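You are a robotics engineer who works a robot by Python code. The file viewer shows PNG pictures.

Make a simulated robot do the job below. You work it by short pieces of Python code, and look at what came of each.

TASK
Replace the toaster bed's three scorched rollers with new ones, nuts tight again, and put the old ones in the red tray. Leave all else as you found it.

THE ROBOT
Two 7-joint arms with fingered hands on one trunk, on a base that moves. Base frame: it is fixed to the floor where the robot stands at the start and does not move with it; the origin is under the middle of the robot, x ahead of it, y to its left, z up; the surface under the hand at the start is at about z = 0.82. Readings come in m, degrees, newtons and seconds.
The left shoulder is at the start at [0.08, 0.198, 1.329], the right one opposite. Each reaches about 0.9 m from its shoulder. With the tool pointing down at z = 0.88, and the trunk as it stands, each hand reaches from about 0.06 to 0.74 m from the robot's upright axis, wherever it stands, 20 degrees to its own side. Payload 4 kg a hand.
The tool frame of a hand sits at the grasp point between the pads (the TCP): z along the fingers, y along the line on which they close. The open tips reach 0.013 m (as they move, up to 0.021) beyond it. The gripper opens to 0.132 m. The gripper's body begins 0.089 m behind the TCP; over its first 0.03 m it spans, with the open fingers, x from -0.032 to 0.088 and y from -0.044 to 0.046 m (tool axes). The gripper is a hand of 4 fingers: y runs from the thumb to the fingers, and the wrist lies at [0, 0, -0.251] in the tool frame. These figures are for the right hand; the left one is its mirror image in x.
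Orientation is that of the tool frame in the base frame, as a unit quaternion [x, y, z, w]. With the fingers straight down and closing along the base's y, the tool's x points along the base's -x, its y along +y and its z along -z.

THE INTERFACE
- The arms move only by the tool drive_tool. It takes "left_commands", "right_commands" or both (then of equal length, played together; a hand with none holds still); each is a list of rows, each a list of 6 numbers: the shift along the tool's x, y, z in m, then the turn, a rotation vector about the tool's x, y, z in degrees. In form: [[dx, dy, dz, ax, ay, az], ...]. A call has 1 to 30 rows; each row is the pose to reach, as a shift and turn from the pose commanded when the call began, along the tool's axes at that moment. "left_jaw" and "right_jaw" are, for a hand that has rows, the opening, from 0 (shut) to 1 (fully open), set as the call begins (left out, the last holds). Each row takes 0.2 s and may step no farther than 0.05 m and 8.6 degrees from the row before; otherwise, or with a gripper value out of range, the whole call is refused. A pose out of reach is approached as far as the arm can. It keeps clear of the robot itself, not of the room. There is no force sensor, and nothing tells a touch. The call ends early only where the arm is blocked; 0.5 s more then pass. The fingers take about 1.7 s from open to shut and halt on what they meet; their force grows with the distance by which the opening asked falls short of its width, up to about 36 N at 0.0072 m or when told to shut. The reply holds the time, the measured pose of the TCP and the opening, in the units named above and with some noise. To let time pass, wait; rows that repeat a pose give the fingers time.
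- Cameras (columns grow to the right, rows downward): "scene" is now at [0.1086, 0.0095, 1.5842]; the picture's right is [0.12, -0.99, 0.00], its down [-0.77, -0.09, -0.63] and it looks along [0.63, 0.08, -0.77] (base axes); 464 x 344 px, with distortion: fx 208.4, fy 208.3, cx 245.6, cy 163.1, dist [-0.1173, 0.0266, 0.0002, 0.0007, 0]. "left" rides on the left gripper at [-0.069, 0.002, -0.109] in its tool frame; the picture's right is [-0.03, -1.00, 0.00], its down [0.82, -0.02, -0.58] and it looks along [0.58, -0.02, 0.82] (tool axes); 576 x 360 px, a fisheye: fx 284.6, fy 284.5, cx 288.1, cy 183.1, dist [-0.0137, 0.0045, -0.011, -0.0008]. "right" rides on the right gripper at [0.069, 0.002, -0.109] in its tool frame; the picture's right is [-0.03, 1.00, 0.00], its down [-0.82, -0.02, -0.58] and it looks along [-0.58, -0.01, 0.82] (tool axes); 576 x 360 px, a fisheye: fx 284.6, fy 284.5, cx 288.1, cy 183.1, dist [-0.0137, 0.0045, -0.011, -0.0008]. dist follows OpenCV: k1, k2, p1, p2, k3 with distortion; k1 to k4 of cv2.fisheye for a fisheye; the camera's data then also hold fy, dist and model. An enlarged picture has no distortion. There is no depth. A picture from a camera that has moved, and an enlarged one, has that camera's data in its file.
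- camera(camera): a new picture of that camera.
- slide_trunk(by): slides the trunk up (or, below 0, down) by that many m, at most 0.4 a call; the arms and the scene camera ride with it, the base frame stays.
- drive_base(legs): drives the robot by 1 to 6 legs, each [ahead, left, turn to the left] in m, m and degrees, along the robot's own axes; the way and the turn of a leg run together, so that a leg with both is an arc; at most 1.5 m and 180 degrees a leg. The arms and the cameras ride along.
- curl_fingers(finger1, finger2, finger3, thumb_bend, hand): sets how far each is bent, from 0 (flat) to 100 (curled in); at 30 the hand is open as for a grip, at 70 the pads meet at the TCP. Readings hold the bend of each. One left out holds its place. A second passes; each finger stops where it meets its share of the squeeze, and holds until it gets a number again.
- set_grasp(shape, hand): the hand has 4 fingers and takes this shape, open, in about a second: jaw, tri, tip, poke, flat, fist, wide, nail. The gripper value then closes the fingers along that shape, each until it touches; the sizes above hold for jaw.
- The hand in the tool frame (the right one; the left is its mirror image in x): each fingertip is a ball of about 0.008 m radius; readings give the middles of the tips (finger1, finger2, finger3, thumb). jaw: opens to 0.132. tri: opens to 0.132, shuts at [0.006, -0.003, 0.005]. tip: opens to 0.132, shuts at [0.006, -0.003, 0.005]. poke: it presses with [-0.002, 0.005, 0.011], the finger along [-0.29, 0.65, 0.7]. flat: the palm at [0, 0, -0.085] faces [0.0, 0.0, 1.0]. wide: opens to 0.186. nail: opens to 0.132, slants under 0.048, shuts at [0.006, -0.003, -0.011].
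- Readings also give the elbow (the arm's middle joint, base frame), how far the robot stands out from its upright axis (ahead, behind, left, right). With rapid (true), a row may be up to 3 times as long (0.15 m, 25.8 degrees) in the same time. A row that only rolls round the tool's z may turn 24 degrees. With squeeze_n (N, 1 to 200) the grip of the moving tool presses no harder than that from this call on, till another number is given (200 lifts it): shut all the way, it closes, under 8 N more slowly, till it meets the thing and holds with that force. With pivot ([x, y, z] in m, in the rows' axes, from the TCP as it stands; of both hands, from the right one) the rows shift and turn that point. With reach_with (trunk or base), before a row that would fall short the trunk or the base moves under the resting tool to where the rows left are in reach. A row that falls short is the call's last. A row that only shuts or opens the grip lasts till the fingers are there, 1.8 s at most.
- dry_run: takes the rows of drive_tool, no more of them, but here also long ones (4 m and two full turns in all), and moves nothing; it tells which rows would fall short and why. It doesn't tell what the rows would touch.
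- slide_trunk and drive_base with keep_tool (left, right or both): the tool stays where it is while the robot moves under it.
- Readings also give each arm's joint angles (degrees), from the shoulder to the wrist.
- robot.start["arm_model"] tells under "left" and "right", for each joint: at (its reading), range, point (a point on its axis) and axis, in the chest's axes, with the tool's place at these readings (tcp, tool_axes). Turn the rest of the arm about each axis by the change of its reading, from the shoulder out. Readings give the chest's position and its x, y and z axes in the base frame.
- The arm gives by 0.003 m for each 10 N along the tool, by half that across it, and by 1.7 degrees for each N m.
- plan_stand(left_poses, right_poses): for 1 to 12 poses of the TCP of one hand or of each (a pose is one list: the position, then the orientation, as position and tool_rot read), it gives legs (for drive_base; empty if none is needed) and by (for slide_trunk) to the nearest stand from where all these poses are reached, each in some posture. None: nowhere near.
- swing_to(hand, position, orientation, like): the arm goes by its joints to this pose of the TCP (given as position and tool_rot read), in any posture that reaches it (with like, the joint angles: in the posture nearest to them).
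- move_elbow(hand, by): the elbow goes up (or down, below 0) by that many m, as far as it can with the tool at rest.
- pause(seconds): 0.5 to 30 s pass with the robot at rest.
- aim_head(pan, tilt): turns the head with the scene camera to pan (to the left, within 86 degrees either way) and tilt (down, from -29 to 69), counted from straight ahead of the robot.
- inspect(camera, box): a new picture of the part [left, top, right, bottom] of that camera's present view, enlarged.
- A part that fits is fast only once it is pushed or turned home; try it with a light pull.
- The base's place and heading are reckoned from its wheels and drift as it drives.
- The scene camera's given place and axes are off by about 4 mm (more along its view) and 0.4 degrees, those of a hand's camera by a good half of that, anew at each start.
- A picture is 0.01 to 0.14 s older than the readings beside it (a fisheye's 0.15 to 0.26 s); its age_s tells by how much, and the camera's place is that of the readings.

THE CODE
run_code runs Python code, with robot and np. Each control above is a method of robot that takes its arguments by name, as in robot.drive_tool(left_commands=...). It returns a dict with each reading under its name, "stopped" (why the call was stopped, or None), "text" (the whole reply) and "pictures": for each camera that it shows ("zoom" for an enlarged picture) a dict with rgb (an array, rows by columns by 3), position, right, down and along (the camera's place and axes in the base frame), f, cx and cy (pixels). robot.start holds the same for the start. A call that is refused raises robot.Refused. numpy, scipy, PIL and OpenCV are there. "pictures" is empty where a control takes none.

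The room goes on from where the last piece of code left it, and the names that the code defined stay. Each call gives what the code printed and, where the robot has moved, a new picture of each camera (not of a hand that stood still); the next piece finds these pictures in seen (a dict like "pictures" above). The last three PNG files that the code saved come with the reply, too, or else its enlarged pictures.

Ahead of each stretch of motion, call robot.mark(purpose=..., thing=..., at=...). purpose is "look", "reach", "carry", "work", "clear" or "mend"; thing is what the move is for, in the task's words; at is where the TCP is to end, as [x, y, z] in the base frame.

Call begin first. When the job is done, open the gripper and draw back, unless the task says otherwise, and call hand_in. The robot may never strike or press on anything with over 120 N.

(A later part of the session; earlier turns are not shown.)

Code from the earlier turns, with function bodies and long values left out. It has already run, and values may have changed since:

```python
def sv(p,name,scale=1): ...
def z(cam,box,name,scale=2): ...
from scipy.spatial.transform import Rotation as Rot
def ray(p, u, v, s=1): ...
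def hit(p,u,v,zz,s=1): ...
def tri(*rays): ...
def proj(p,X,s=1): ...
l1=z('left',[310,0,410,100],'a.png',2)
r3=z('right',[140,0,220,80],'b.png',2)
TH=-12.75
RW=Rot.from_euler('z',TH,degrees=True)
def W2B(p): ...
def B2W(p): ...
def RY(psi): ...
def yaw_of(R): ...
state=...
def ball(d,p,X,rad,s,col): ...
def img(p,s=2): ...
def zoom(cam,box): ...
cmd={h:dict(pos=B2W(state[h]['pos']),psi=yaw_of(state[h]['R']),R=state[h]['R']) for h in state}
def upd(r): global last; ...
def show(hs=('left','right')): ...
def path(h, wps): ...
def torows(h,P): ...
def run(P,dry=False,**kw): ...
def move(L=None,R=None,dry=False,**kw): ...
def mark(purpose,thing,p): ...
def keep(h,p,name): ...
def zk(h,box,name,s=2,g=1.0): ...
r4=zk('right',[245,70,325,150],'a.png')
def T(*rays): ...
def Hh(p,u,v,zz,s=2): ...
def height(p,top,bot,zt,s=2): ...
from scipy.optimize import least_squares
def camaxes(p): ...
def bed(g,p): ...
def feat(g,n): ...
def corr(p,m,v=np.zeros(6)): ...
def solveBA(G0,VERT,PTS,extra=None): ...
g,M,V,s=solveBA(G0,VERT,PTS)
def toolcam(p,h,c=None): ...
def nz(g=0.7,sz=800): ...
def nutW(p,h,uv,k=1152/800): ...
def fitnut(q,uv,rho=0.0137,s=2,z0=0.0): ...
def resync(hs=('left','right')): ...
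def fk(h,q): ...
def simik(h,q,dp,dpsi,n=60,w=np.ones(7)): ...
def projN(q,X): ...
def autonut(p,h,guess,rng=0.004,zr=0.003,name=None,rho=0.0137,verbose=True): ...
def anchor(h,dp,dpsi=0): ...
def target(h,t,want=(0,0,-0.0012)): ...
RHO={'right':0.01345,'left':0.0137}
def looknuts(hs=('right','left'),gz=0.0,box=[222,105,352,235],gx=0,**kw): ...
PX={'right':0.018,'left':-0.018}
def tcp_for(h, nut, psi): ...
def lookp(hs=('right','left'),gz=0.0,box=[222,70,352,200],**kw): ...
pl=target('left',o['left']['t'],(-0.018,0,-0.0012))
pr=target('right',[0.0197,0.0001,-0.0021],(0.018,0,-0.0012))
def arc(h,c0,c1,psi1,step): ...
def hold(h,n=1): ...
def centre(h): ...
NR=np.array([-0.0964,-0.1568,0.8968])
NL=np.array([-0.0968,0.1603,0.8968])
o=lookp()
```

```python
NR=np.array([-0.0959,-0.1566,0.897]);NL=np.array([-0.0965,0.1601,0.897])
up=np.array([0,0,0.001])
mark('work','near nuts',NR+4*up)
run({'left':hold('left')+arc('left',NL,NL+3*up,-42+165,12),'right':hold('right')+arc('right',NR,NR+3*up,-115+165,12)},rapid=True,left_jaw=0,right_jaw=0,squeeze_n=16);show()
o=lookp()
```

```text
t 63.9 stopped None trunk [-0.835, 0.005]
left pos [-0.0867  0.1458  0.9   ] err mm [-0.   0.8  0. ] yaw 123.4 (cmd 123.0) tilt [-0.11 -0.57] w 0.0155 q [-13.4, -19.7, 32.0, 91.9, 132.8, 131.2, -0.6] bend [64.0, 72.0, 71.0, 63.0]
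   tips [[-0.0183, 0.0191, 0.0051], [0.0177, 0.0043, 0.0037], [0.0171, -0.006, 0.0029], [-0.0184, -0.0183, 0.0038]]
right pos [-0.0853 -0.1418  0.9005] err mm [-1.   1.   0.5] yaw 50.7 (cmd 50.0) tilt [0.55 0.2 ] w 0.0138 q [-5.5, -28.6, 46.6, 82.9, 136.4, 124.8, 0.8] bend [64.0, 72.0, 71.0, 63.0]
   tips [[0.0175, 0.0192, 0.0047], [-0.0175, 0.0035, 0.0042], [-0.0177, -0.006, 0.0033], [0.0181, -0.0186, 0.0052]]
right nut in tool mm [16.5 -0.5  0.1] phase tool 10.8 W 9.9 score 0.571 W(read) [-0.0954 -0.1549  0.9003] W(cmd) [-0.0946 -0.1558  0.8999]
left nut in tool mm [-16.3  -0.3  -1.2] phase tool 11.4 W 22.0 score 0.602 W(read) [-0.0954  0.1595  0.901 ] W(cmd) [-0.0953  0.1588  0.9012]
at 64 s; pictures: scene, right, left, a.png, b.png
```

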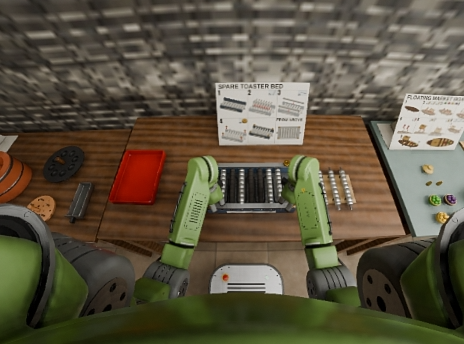

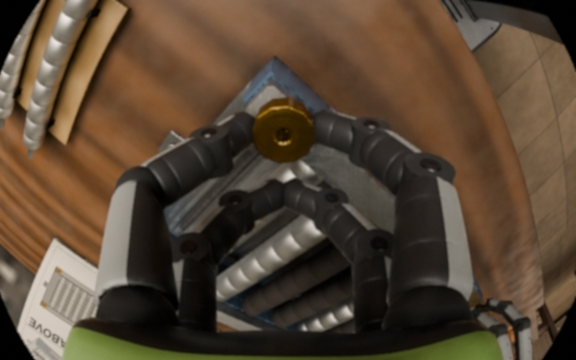

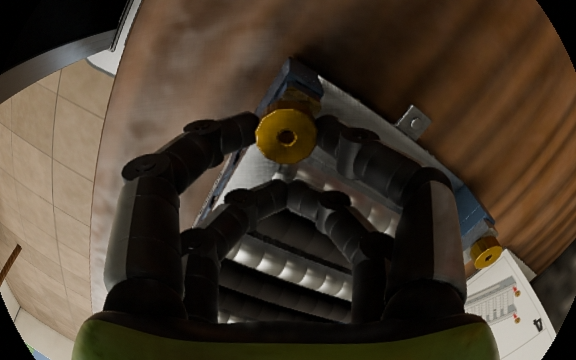

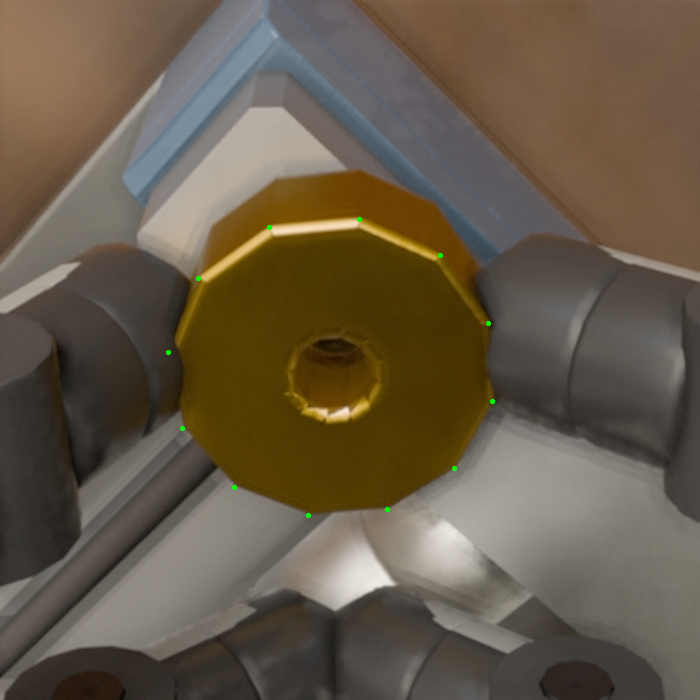

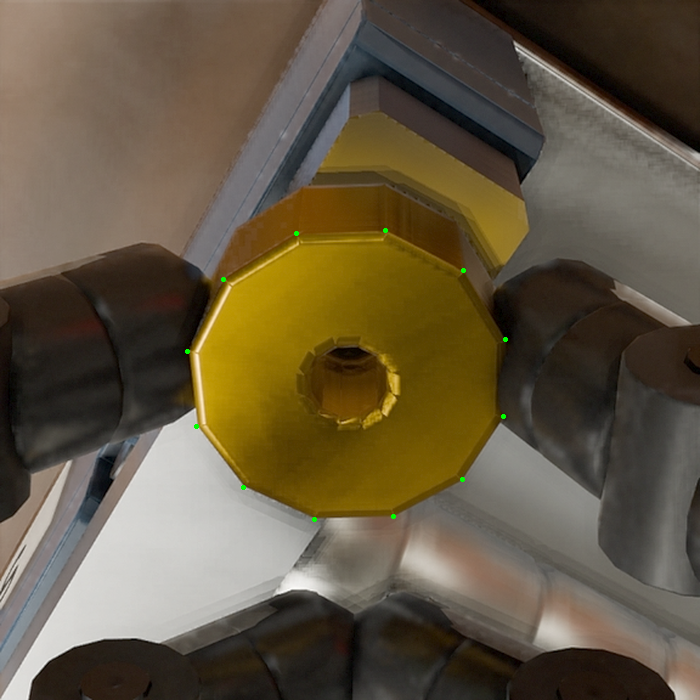

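```python
mark('work','near nuts',NR+5*up)
run({'left':arc('left',NL+3*up,NL+5*up,123+142,12),'right':arc('right',NR+3*up,NR+5*up,50+142,12)},rapid=True);show()
o=lookp()
```

```text
t 66.8 stopped None trunk [-0.835, 0.005]
left pos [-0.0948  0.1769  0.9003] err mm [ 0.1 -1.1 -1.7] yaw -94.5 (cmd 265.0) tilt [0.22 0.26] w 0.0139 q [-8.6, -14.5, 16.7, 104.7, 128.8, 135.8, 133.4] bend [64.0, 72.0, 71.0, 63.0]
   tips [[-0.0183, 0.0191, 0.0051], [0.0177, 0.0043, 0.0037], [0.0171, -0.006, 0.0029], [-0.018, -0.0194, 0.0054]]
right pos [-0.1132 -0.1613  0.9005] err mm [ 0.3 -0.9 -1.5] yaw -167.1 (cmd 192.0) tilt [0.04 0.36] w 0.0137 q [-2.2, -43.8, 64.3, 74.6, 141.4, 116.5, -139.9] bend [64.0, 72.0, 71.0, 63.0]
   tips [[0.0175, 0.0192, 0.0047], [-0.0175, 0.0035, 0.0042], [-0.0177, -0.006, 0.0033], [0.0181, -0.0186, 0.0052]]
right nut in tool mm [17.8 -0.3  0.3] phase tool 11.9 W 1.0 score 0.558 W(read) [-0.0959 -0.157   0.9002] W(cmd) [-0.0962 -0.1564  0.9017]
left nut in tool mm [-16.1  -0.4   1.1] phase tool 12.8 W 12.7 score 0.524 W(read) [-0.0964  0.1609  0.8992] W(cmd) [-0.0967  0.162   0.9009]
at 67 s; pictures: scene, right, left, a.png, b.png
```

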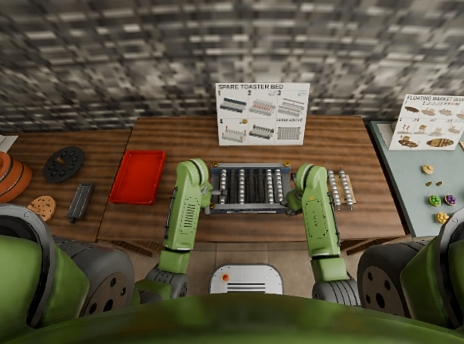

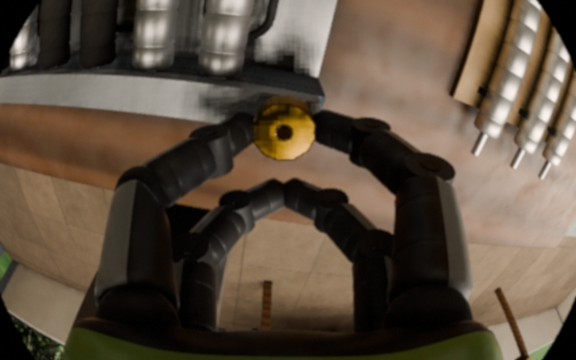

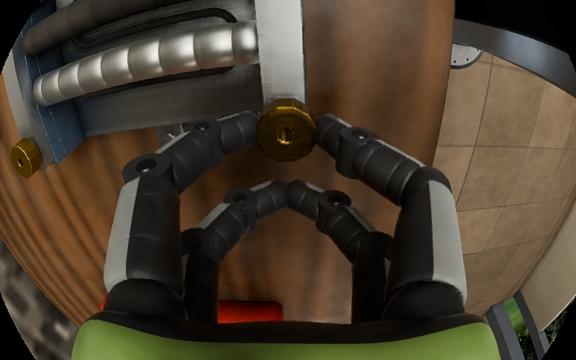

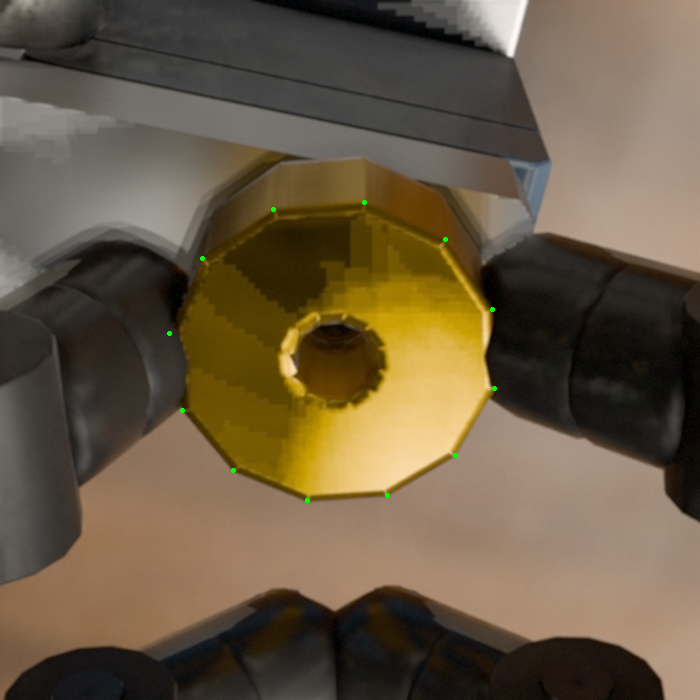

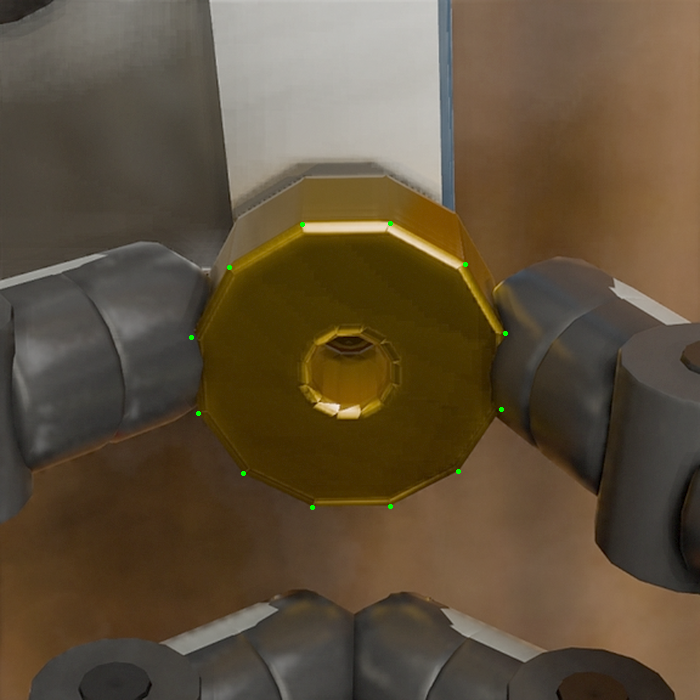

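```python
LOG=[o]
NR=np.array([-0.0959,-0.1566,0.8975]);NL=np.array([-0.0965,0.1603,0.8975])
mark('work','near nuts',NR)
run({'left':hold('left')+arc('left',NL+3*up,NL,-42,22),'right':hold('right')+arc('right',NR+3*up,NR,-115,22)},rapid=True,left_jaw=0.3,right_jaw=0.3);show()
o=lookp();LOG.append(o)
s7=zk('scene',[200,155,300,215],'c.png')
```

```text
t 71.3 stopped None trunk [-0.835, 0.005]
left pos [-0.1104  0.1726  0.8982] err mm [-0.5  0.2  0.7] yaw -42.0 (cmd -42.0) tilt [-0.23 -0.41] w 0.0399 q [-9.6, -35.5, 51.7, 82.3, 138.1, 122.2, -164.4] bend [58.0, 58.0, 58.0, 58.0]
   tips [[-0.0182, 0.0288, 0.0047], [0.0177, 0.0286, 0.0051], [0.0173, -0.0271, 0.0046], [-0.018, -0.0274, 0.0046]]
right pos [-0.1031 -0.1747  0.8983] err mm [ 0.4 -1.7  0.8] yaw -114.5 (cmd -115.0) tilt [0.02 0.16] w 0.0406 q [0.4, -20.1, 24.4, 100.6, 131.5, 132.6, 155.1] bend [58.0, 58.0, 58.0, 58.0]
   tips [[0.0176, 0.0275, 0.0053], [-0.0183, 0.0272, 0.0048], [-0.0178, -0.027, 0.005], [0.0192, -0.028, 0.0046]]
right nut in tool mm [18.9  0.  -1.9] phase tool 6.8 W 28.7 score 0.666 W(read) [-0.0952 -0.1575  0.9002] W(cmd) [-0.0955 -0.1558  0.8994]
left nut in tool mm [-18.1   0.   -2.1] phase tool 6.6 W 11.4 score 0.576 W(read) [-0.097   0.1605  0.9004] W(cmd) [-0.0964  0.1602  0.8996]
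at 71 s; pictures: scene, right, left, a.png, b.png, c.png
```

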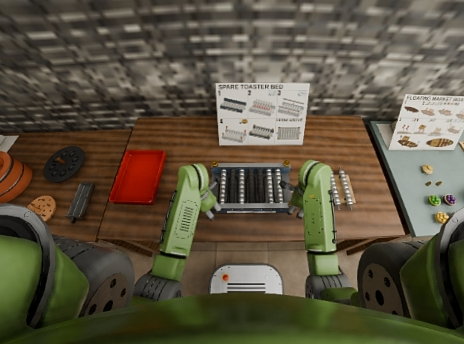

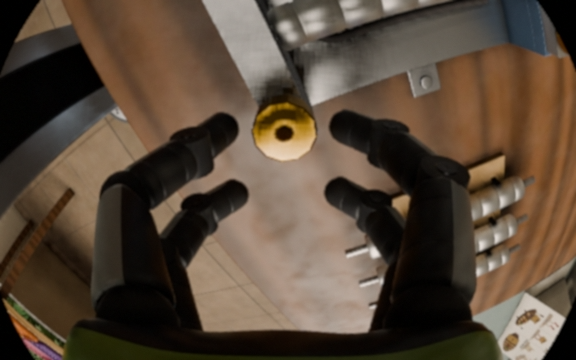

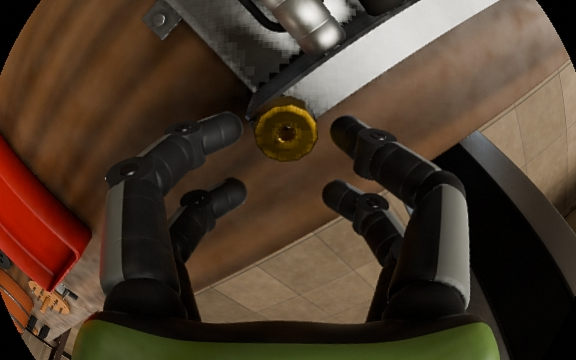

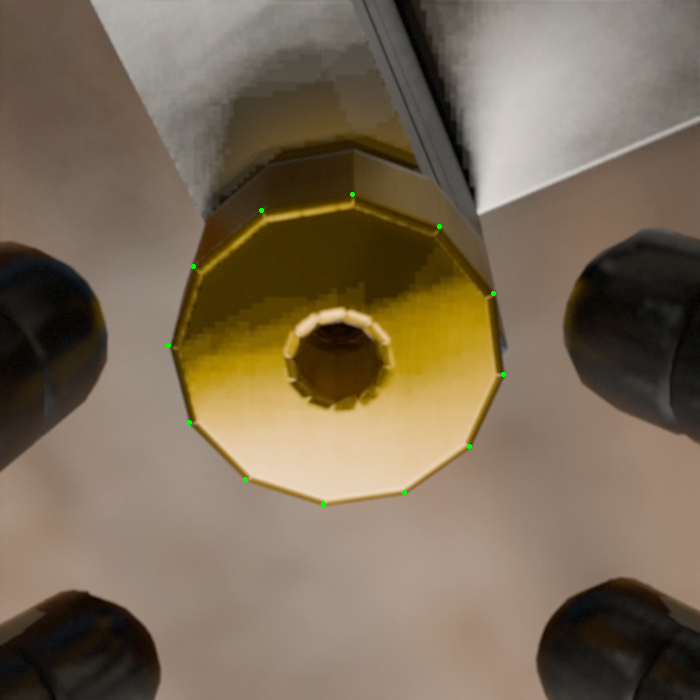

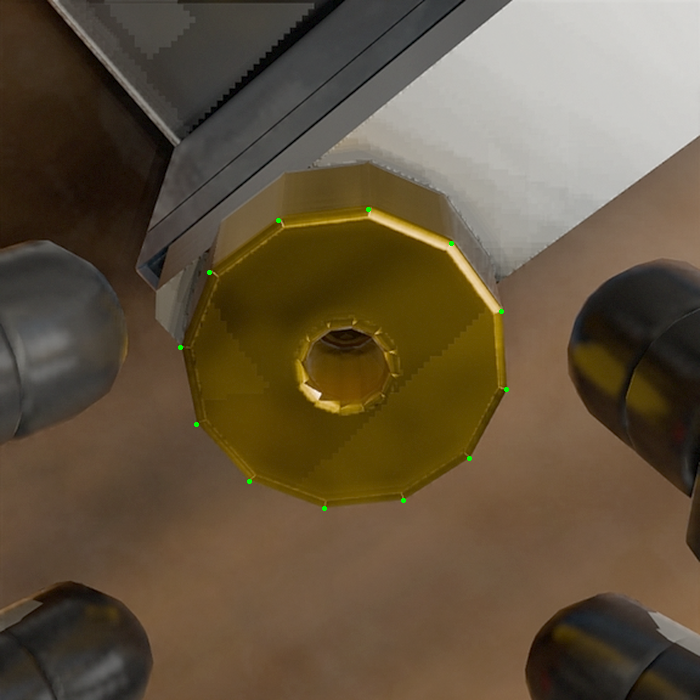

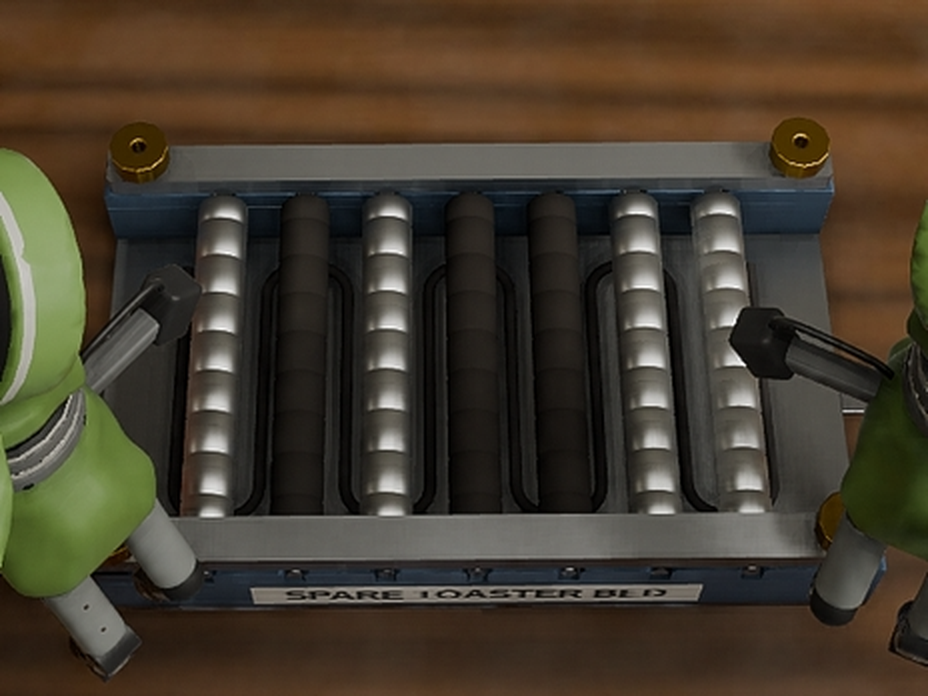

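```python
def stroke(C,psis,dz,step=16,sq=16):
    run({h:hold(h)+arc(h,C[h],C[h]+dz*up,psis[h],step) for h in C},rapid=True,squeeze_n=sq,**{h+'_jaw':0 for h in C})
def rewind(C,psis,jaw=0.3,step=23):
    run({h:hold(h)+arc(h,centre(h),C[h],psis[h],step) for h in C},rapid=True,**{h+'_jaw':jaw for h in C})
PS0={'left':-42,'right':-115};PS1={'left':287,'right':214}
C={'left':np.array([-0.0965,0.1603,0.8975]),'right':np.array([-0.0957,-0.1562,0.8975])}
mark('work','near nuts',C['right']+6*up)
stroke(C,PS1,6.5);show()
o=lookp();LOG.append(o)
```

```text
t 76.8 stopped None trunk [-0.835, 0.005]
left pos [-0.1026  0.1759  0.9021] err mm [-0.8 -1.6 -1.9] yaw -72.2 (cmd 287.0) tilt [-0.26  0.01] w 0.0156 q [-8.6, -12.6, 11.4, 108.5, 128.1, 137.3, 154.7] bend [63.0, 72.0, 72.0, 63.0]
   tips [[-0.018, 0.0196, 0.0045], [0.0181, 0.0057, 0.0032], [0.0183, -0.0043, 0.0033], [-0.0187, -0.0177, 0.0051]]
right pos [-0.1118 -0.1677  0.9019] err mm [-1.2 -1.5 -2.1] yaw -145.3 (cmd 214.0) tilt [0.1  0.05] w 0.0143 q [-1.1, -44.8, 67.4, 71.3, 142.1, 114.8, -161.8] bend [64.0, 72.0, 71.0, 63.0]
   tips [[0.018, 0.0178, 0.0042], [-0.0187, 0.0045, 0.0049], [-0.0182, -0.0062, 0.0033], [0.0185, -0.0199, 0.0048]]
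right nut in tool mm [18.1 -0.7  1.1] phase tool 23.7 W 11.0 score 0.588 W(read) [-0.0973 -0.1569  0.9009] W(cmd) [-0.096  -0.1556  0.9029]
left nut in tool mm [-17.    0.5   1.2] phase tool 16.7 W 1.1 score 0.558 W(read) [-0.0968  0.1599  0.9008] W(cmd) [-0.0963  0.1614  0.9028]
at 77 s; pictures: scene, right, left, a.png, b.png
```

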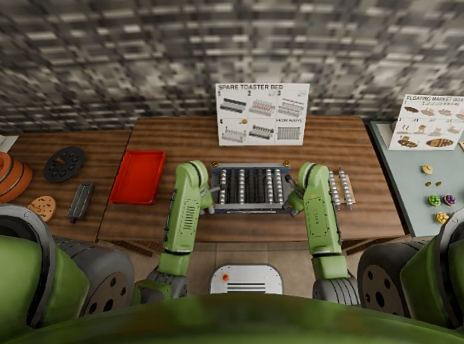

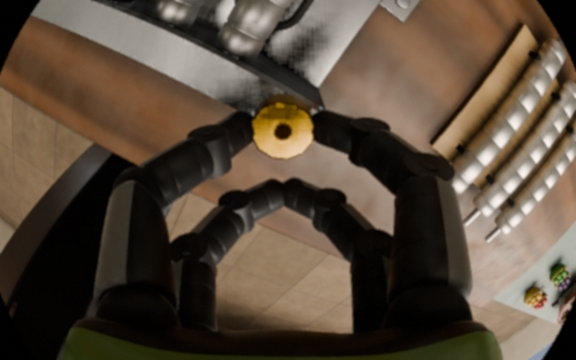

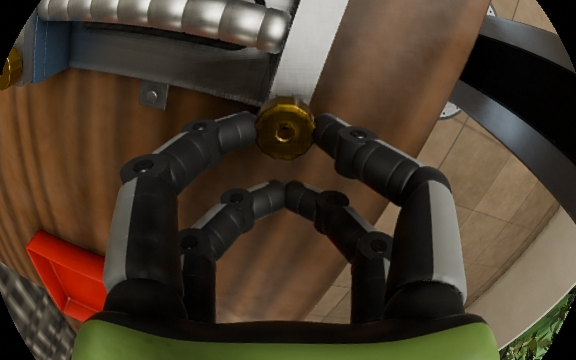

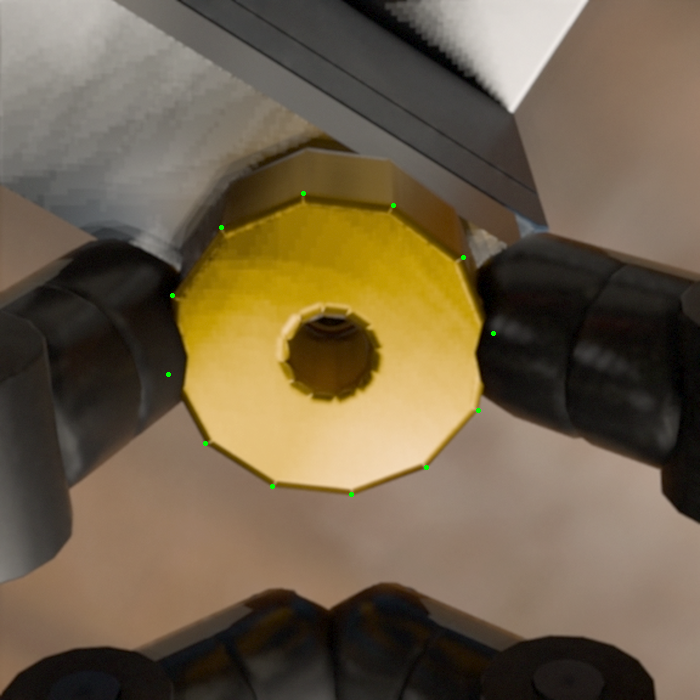

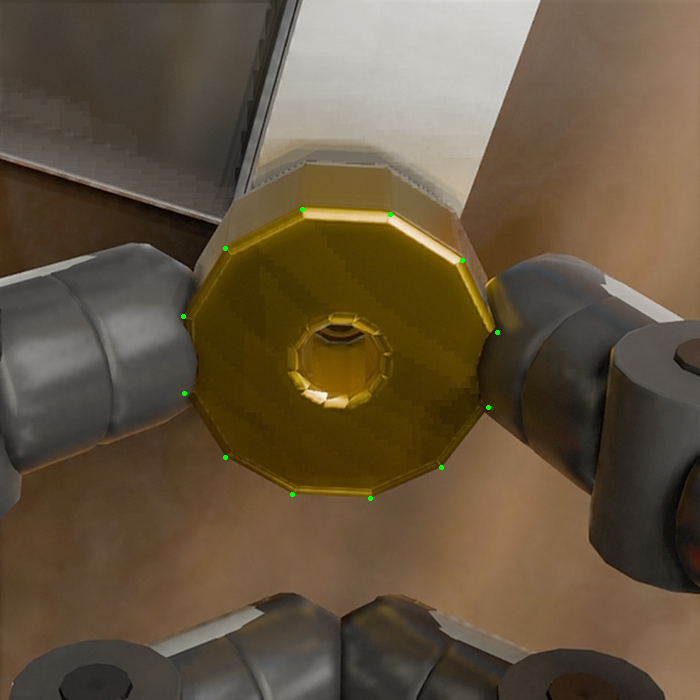

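```python
ha=zk('right',[258,106,308,156],'a.png',g=0.55)
hb=zk('left',[260,107,310,157],'b.png',g=0.55)
q=corr(r4,M['R']);X=hit(q,566,641,0.8962,2);print('stud depth r4',height(q,(566,641),(569,596),0.8962), 'stud radius',np.linalg.norm(hit(q,531,596,0.889,2)-hit(q,607,596,0.889,2))/2,'hole r',np.linalg.norm(hit(q,495,641,0.896,2)-hit(q,637,641,0.896,2))/2)
print('stud depth r3',height(corr(r3,M['R']),(500,503),(541,497),0.8962),'l1',height(corr(l1,M['L']),(480,749),(461,735),0.8962))
```

```text
stud depth r4 (np.float64(0.0061448340257143075), np.float64(5.12765253945971e-05)) stud radius 0.0019475421169064398 hole r 0.003527152005811777
stud depth r3 (np.float64(0.007156314366305483), np.float64(5.736312160177193e-05)) l1 (np.float64(0.007128470899743111), np.float64(4.322111804027164e-05))
at 77 s; pictures: a.png, b.png
```

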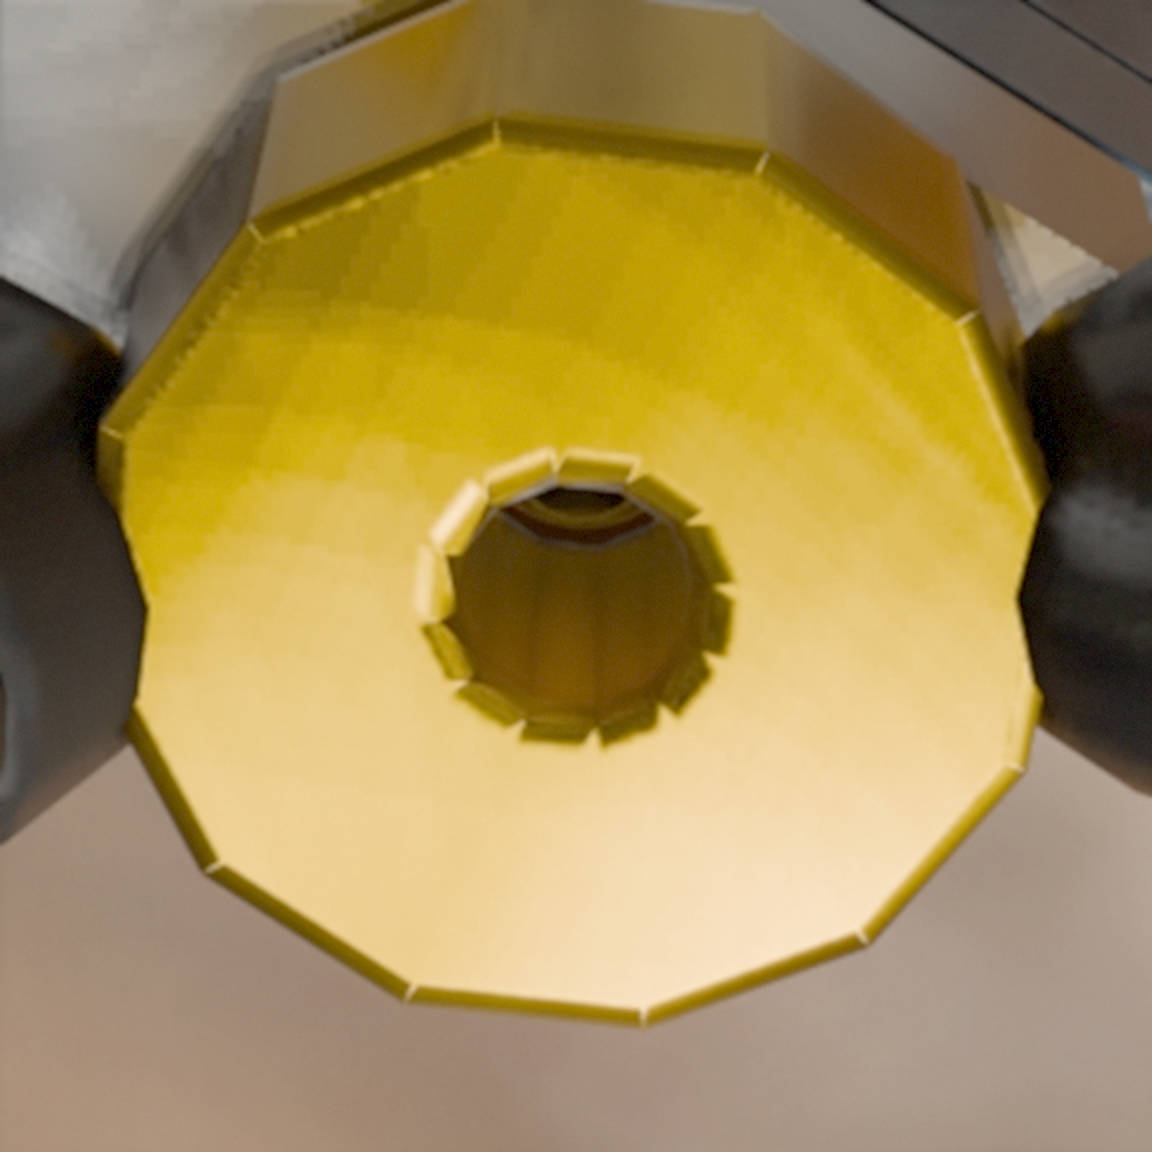

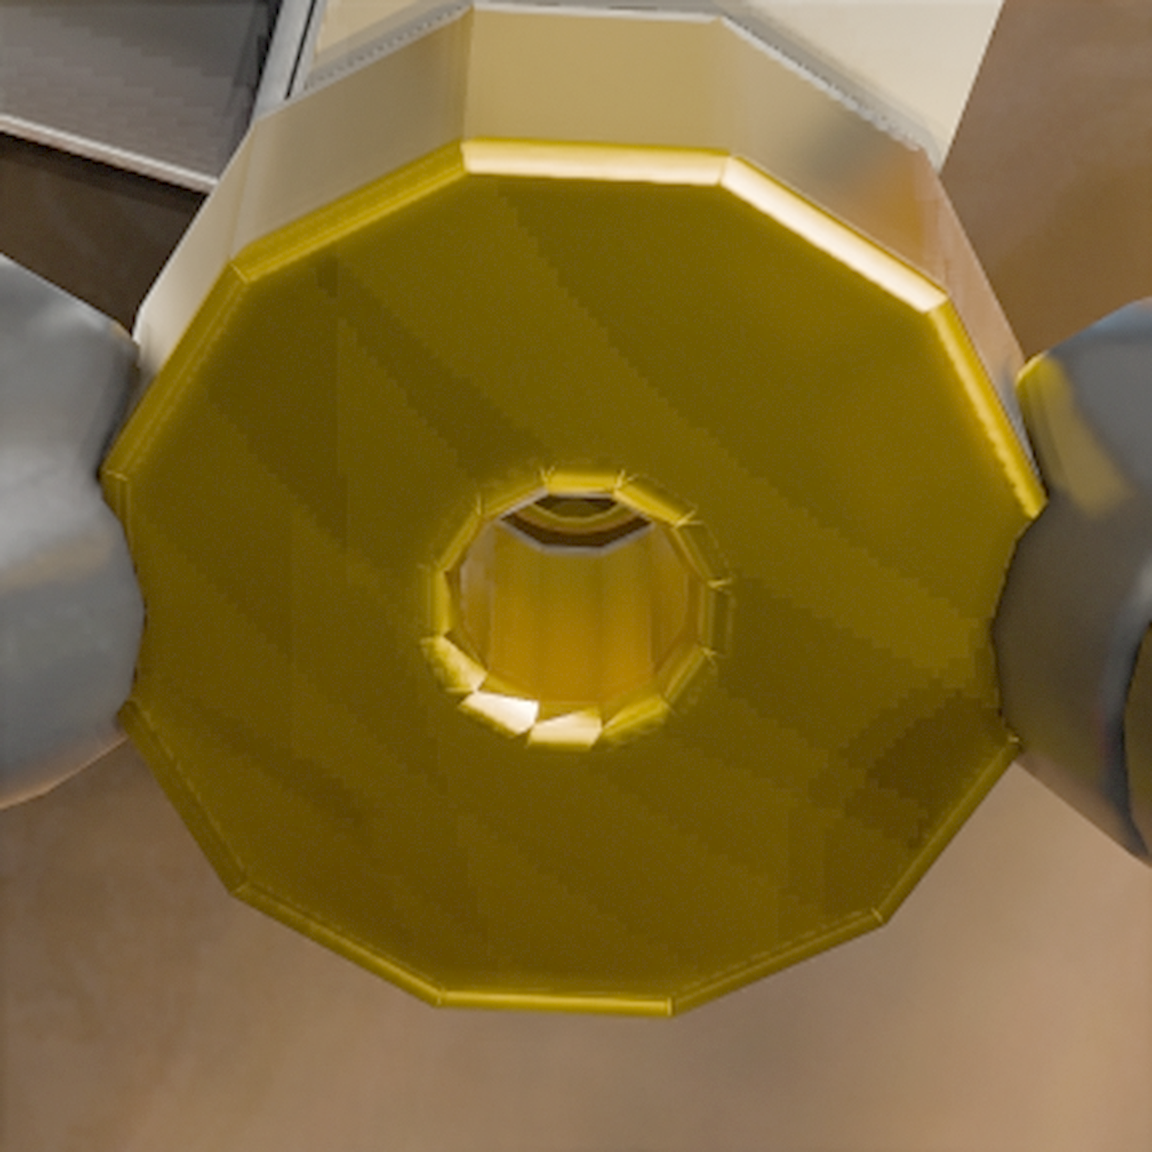

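```python
C={'left':np.array([-0.0965,0.1603,0.8980]),'right':np.array([-0.0957,-0.1562,0.8980])}
mark('work','near nuts',C['right']+5*up)
rewind(C,PS0);show()
o=lookp();LOG.append(o)
stroke(C,PS1,5);show()
o=lookp();LOG.append(o)
ha=zk('right',[258,106,308,156],'a.png',s=1.3,g=0.55)
hb=zk('left',[260,107,310,157],'b.png',s=1.3,g=0.55)
```

```text
t 81.5 stopped None trunk [-0.835, 0.005]
left pos [-0.1124  0.1733  0.8979] err mm [-2.5  0.9 -0.1] yaw -42.0 (cmd -42.0) tilt [-0.09 -0.33] w 0.0404 q [-9.5, -33.8, 48.2, 84.9, 137.5, 123.3, -164.9] bend [58.0, 58.0, 58.0, 58.0]
   tips [[-0.0179, 0.0282, 0.0047], [0.0185, 0.0271, 0.0047], [0.0177, -0.0278, 0.0047], [-0.0183, -0.028, 0.0046]]
right pos [-0.1042 -0.1728  0.8984] err mm [-0.9 -0.3  0.4] yaw -114.6 (cmd -115.0) tilt [0.34 0.13] w 0.0396 q [0.0, -20.3, 24.4, 100.7, 131.9, 131.7, 156.2] bend [58.0, 58.0, 58.0, 58.0]
   tips [[0.0172, 0.0278, 0.0053], [-0.0175, 0.0281, 0.0058], [-0.018, -0.0268, 0.0049], [0.0188, -0.0284, 0.0045]]
right nut in tool mm [17.1 -0.5 -1.3] phase tool 25.5 W 9.9 score 0.680 W(read) [-0.0976 -0.157   0.8997] W(cmd) [-0.0965 -0.1568  0.8993]
left nut in tool mm [-19.    0.2  -1.8] phase tool 17.9 W 0.0 score 0.563 W(read) [-0.0982  0.1607  0.8998] W(cmd) [-0.0957  0.1598  0.8998]
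t 87.0 stopped None trunk [-0.835, 0.005]
left pos [-0.1023  0.1779  0.9039] err mm [-0.5  0.4  0.9] yaw -72.8 (cmd 287.0) tilt [-0.07 -0.36] w 0.016 q [-8.2, -13.3, 12.6, 108.3, 128.3, 137.3, 153.8] bend [64.0, 71.0, 71.0, 62.0]
   tips [[-0.0186, 0.0184, 0.0034], [0.019, 0.0056, 0.0039], [0.0177, -0.0058, 0.0044], [-0.019, -0.0197, 0.0045]]
right pos [-0.1123 -0.1679  0.9027] err mm [-1.7 -1.7 -0.3] yaw -145.3 (cmd 214.0) tilt [-0.09  0.21] w 0.0136 q [-0.9, -41.8, 61.9, 75.9, 140.5, 118.0, -163.7] bend [64.0, 72.0, 71.0, 63.0]
   tips [[0.0181, 0.0184, 0.005], [-0.0176, 0.0046, 0.0047], [-0.0186, -0.006, 0.0052], [0.0187, -0.0188, 0.0048]]
right nut in tool mm [15.5 -0.6  2.5] phase tool 9.0 W 25.6 score 0.585 W(read) [-0.0999 -0.1586  0.9002] W(cmd) [-0.0982 -0.1571  0.9005]
left nut in tool mm [-18.4  -1.   -2.6] phase tool 14.1 W 3.1 score 0.581 W(read) [-0.0978  0.16    0.9066] W(cmd) [-0.0973  0.1596  0.9056]
at 87 s; pictures: scene, a.png, b.png
```

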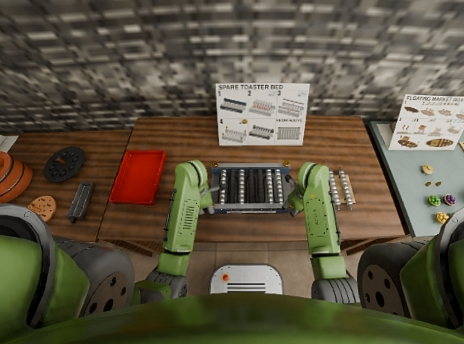

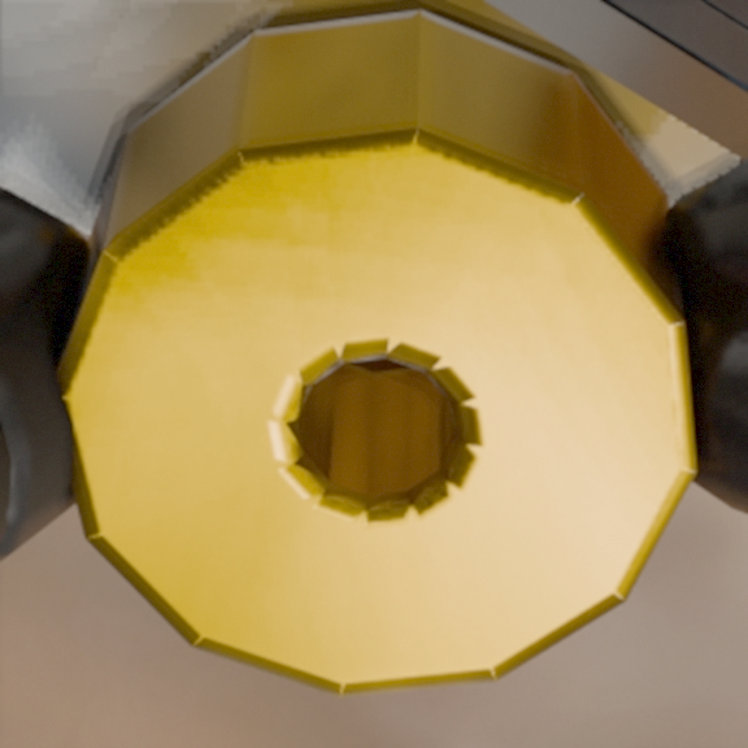

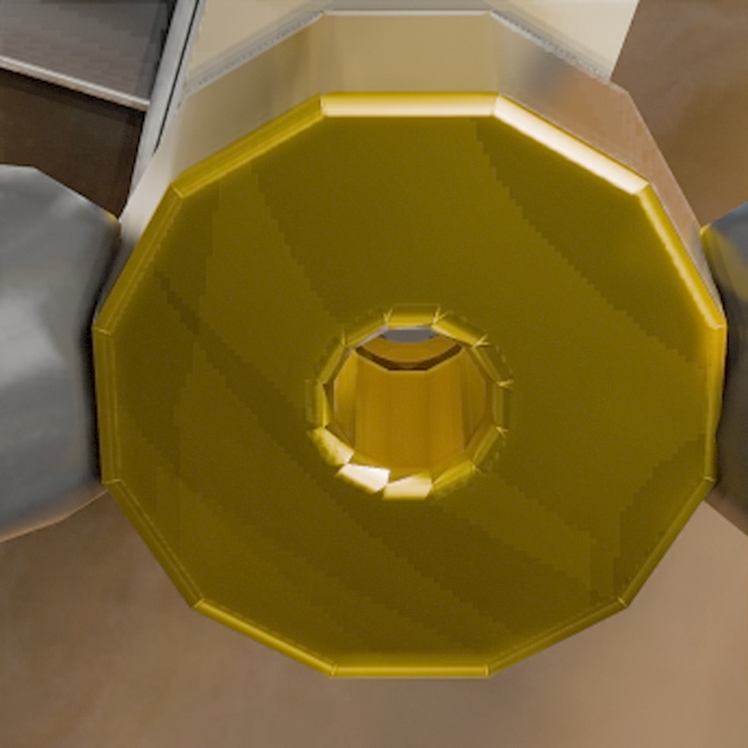

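```python
def fitnut6(p,h,top,bot,s,x0):
    q=toolcam(p,h)
    def model(x,dz):
        R=Rot.from_rotvec([x[4],x[5],0]);t=x[3]+np.arange(12)*np.pi/6
        return (projN(q,x[:3]+R.apply(np.c_[0.0137*np.cos(t),0.0137*np.sin(t),0*t+dz]))+0.5)*s-0.5
    def f(x):
        r=[]
        for uv,dz in ((top,0.0002),(bot,0.012)):
            P=model(x,dz);r+=[(P-u)[np.argmin(((P-u)**2).sum(1))] for u in np.array(uv)]
        return np.concatenate(r)
    b=min((least_squares(f,np.r_[x0,ph,0,0],x_scale=0.001) for ph in (0,0.17,0.35)),key=lambda a:a.cost)
    print(h,'top centre mm',np.round(b.x[:3]*1000,1),'phase %.1f'%(np.degrees(b.x[3])%30),'tilt about x,y',np.round(np.degrees(b.x[4:]),1),'rms %.1f'%np.sqrt((b.fun**2).mean()));return b.x
fitnut6(ha,'right',[(418,130),(239,149),(104,251),(60,398),(89,541),(196,645),(343,694),(497,681),(628,600),(698,472),(685,322),(583,195)],[(420,12),(256,30),(573,70)],1.3,[0.016,0,0])
fitnut6(hb,'left',[(320,93),(497,93),(648,181),(727,327),(718,481),(628,606),(489,678),(331,678),(192,606),(101,483),(92,329),(171,184)],[(326,10),(490,10)],1.3,[-0.018,-0.001,-0.002])
mark('carry','near nuts',cmd['right']['pos']+14*up)
move(L=[(cmd['left']['pos']+14*up,None,0.004)],R=[(cmd['right']['pos']+14*up,None,0.004)]);show()
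o=lookp();LOG.append(o)
```

```text
right top centre mm [16.8 -0.6 -0.6] phase 8.7 tilt about x,y [-0.6  4.5] rms 1.8
left top centre mm [-18.2  -1.1  -2. ] phase 13.4 tilt about x,y [0.  1.8] rms 1.2
t 88.3 stopped None trunk [-0.839, 0.001]
left pos [-0.1011  0.1779  0.9185] err mm [0.6 0.3 1.5] yaw -73.0 (cmd 287.0) tilt [ 0.08 -0.31] w 0.016 q [-8.2, -13.7, 15.0, 108.6, 125.0, 141.8, 150.2] bend [64.0, 71.0, 71.0, 62.0]
   tips [[-0.0186, 0.0184, 0.0034], [0.019, 0.0056, 0.0039], [0.0177, -0.0058, 0.0044], [-0.019, -0.0197, 0.0045]]
right pos [-0.1125 -0.1674  0.9175] err mm [-1.9 -1.1  0.5] yaw -145.6 (cmd 214.0) tilt [-0.03  0.36] w 0.0135 q [-0.8, -43.0, 64.3, 76.6, 138.8, 121.1, -165.4] bend [63.0, 72.0, 70.0, 63.0]
   tips [[0.0177, 0.0193, 0.0062], [-0.0176, 0.0046, 0.0047], [-0.0179, -0.0065, 0.0047], [0.0187, -0.0188, 0.0048]]
right nut in tool mm [17.4 -0.4 -0.1] phase tool 8.3 W 26.1 score 0.637 W(read) [-0.0984 -0.1573  0.9177] W(cmd) [-0.0964 -0.1563  0.9171]
left nut in tool mm [-18.4  -1.   -2.6] phase tool 13.9 W 3.1 score 0.591 W(read) [-0.0968  0.16    0.9212] W(cmd) [-0.0974  0.1596  0.9196]
at 88 s; pictures: scene, right, left, a.png, b.png
```

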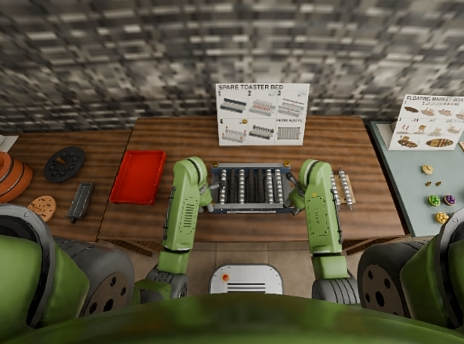

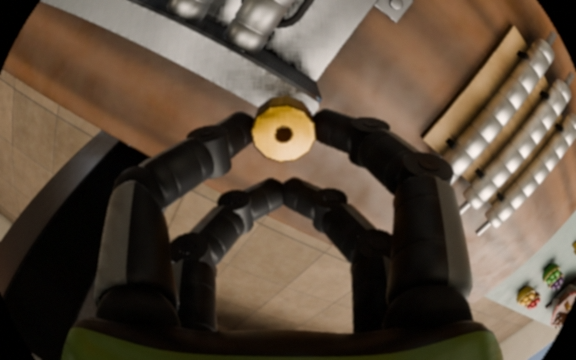

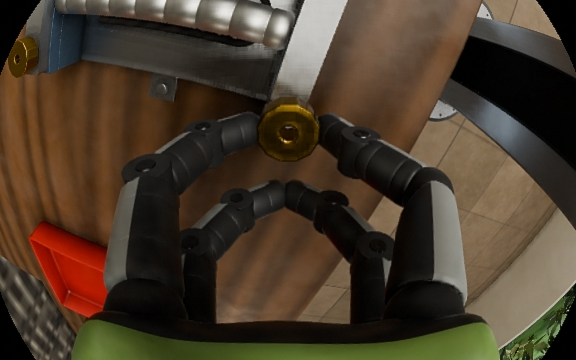

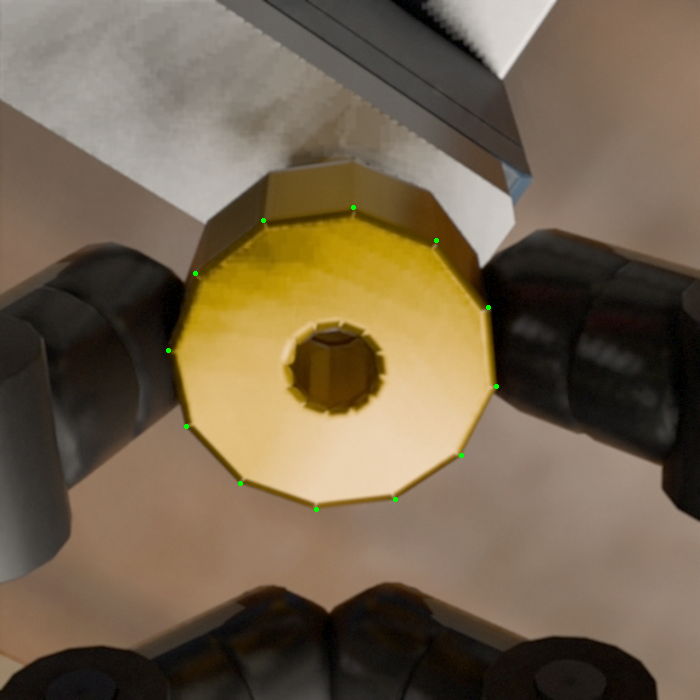

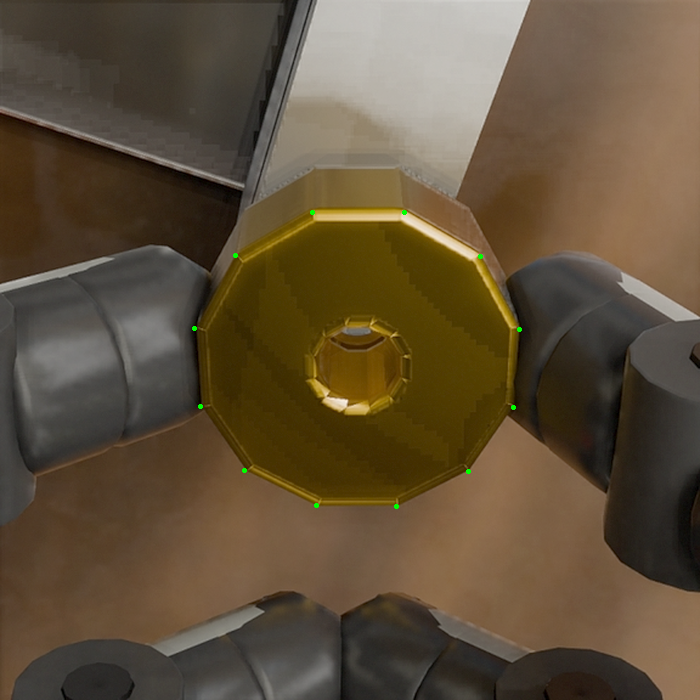

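```python
S=corr(seen['scene'],M['S'])
sv(seen['scene'],'c.png',2.5)
for nm,(u,v) in dict(edge1=(110,240),edge2=(250,241),edge3=(400,236),sheetL=(218,145),sheetR=(303,143),trayNL=(109,203),trayNR=(150,204),trayFR=(164,152),trayFL=(126,152)).items(): print(nm,Hh(S,u,v,0.82,1))
# finger knuckles in the tool frame
Rp=toolcam(seen['right'],'right')
for u,v in [(372,126),(432,163),(452,172),(468,290)]: print((u,v),hit(dict(Rp),u,v,0)*0, (lambda o,d:(o+d*(0.027-o[0])/d[0]))(*ray(Rp,u,v)))
np.set_printoptions(precision=1)
for h,s_ in (('left',1),('right',-1)):
    for y in (0.25,0.33):
        dW=np.array([-0.19,s_*y,0.836])-centre(h);d=Rot.from_euler('z',TH+13.2,degrees=True).apply(dW)
        print(h,y,simik(h,state[h]['q'],d,0)[-1])
np.set_printoptions(precision=4)
```

```text
edge1 [-0.2284  0.5854  0.82  ]
edge2 [-0.22    0.0082  0.82  ]
edge3 [-0.2213 -0.6212  0.82  ]
sheetL [0.2495 0.1635 0.82  ]
sheetR [ 0.2605 -0.2716  0.82  ]
trayNL [-0.0669  0.6413  0.82  ]
trayNR [-0.0677  0.4449  0.82  ]
trayFR [0.209 0.436 0.82 ]
trayFL [0.2117 0.642  0.82  ]
(372, 126) [ 0.  0. -0.] [ 0.027   0.033  -0.0132]
(432, 163) [ 0.  0. -0.] [ 0.027   0.0459 -0.0399]
(452, 172) [-0.  0.  0.] [ 0.027   0.0508 -0.045 ]
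(468, 290) [-0.  0.  0.] [ 0.027   0.0353 -0.0848]
left 0.25 [ 12.6 -25.7   4.7 114.  142.5 113.9 147.1]
left 0.33 [ 31.8 -21.5   6.6 109.1 141.5 115.7 126.9]
right 0.25 [  24.7  -51.2   54.3   80.5  148.8  100.7 -180.5]
right 0.33 [  41.   -43.5   56.5   71.8  148.1  102.4 -197.6]
at 88 s; pictures: c.png
```

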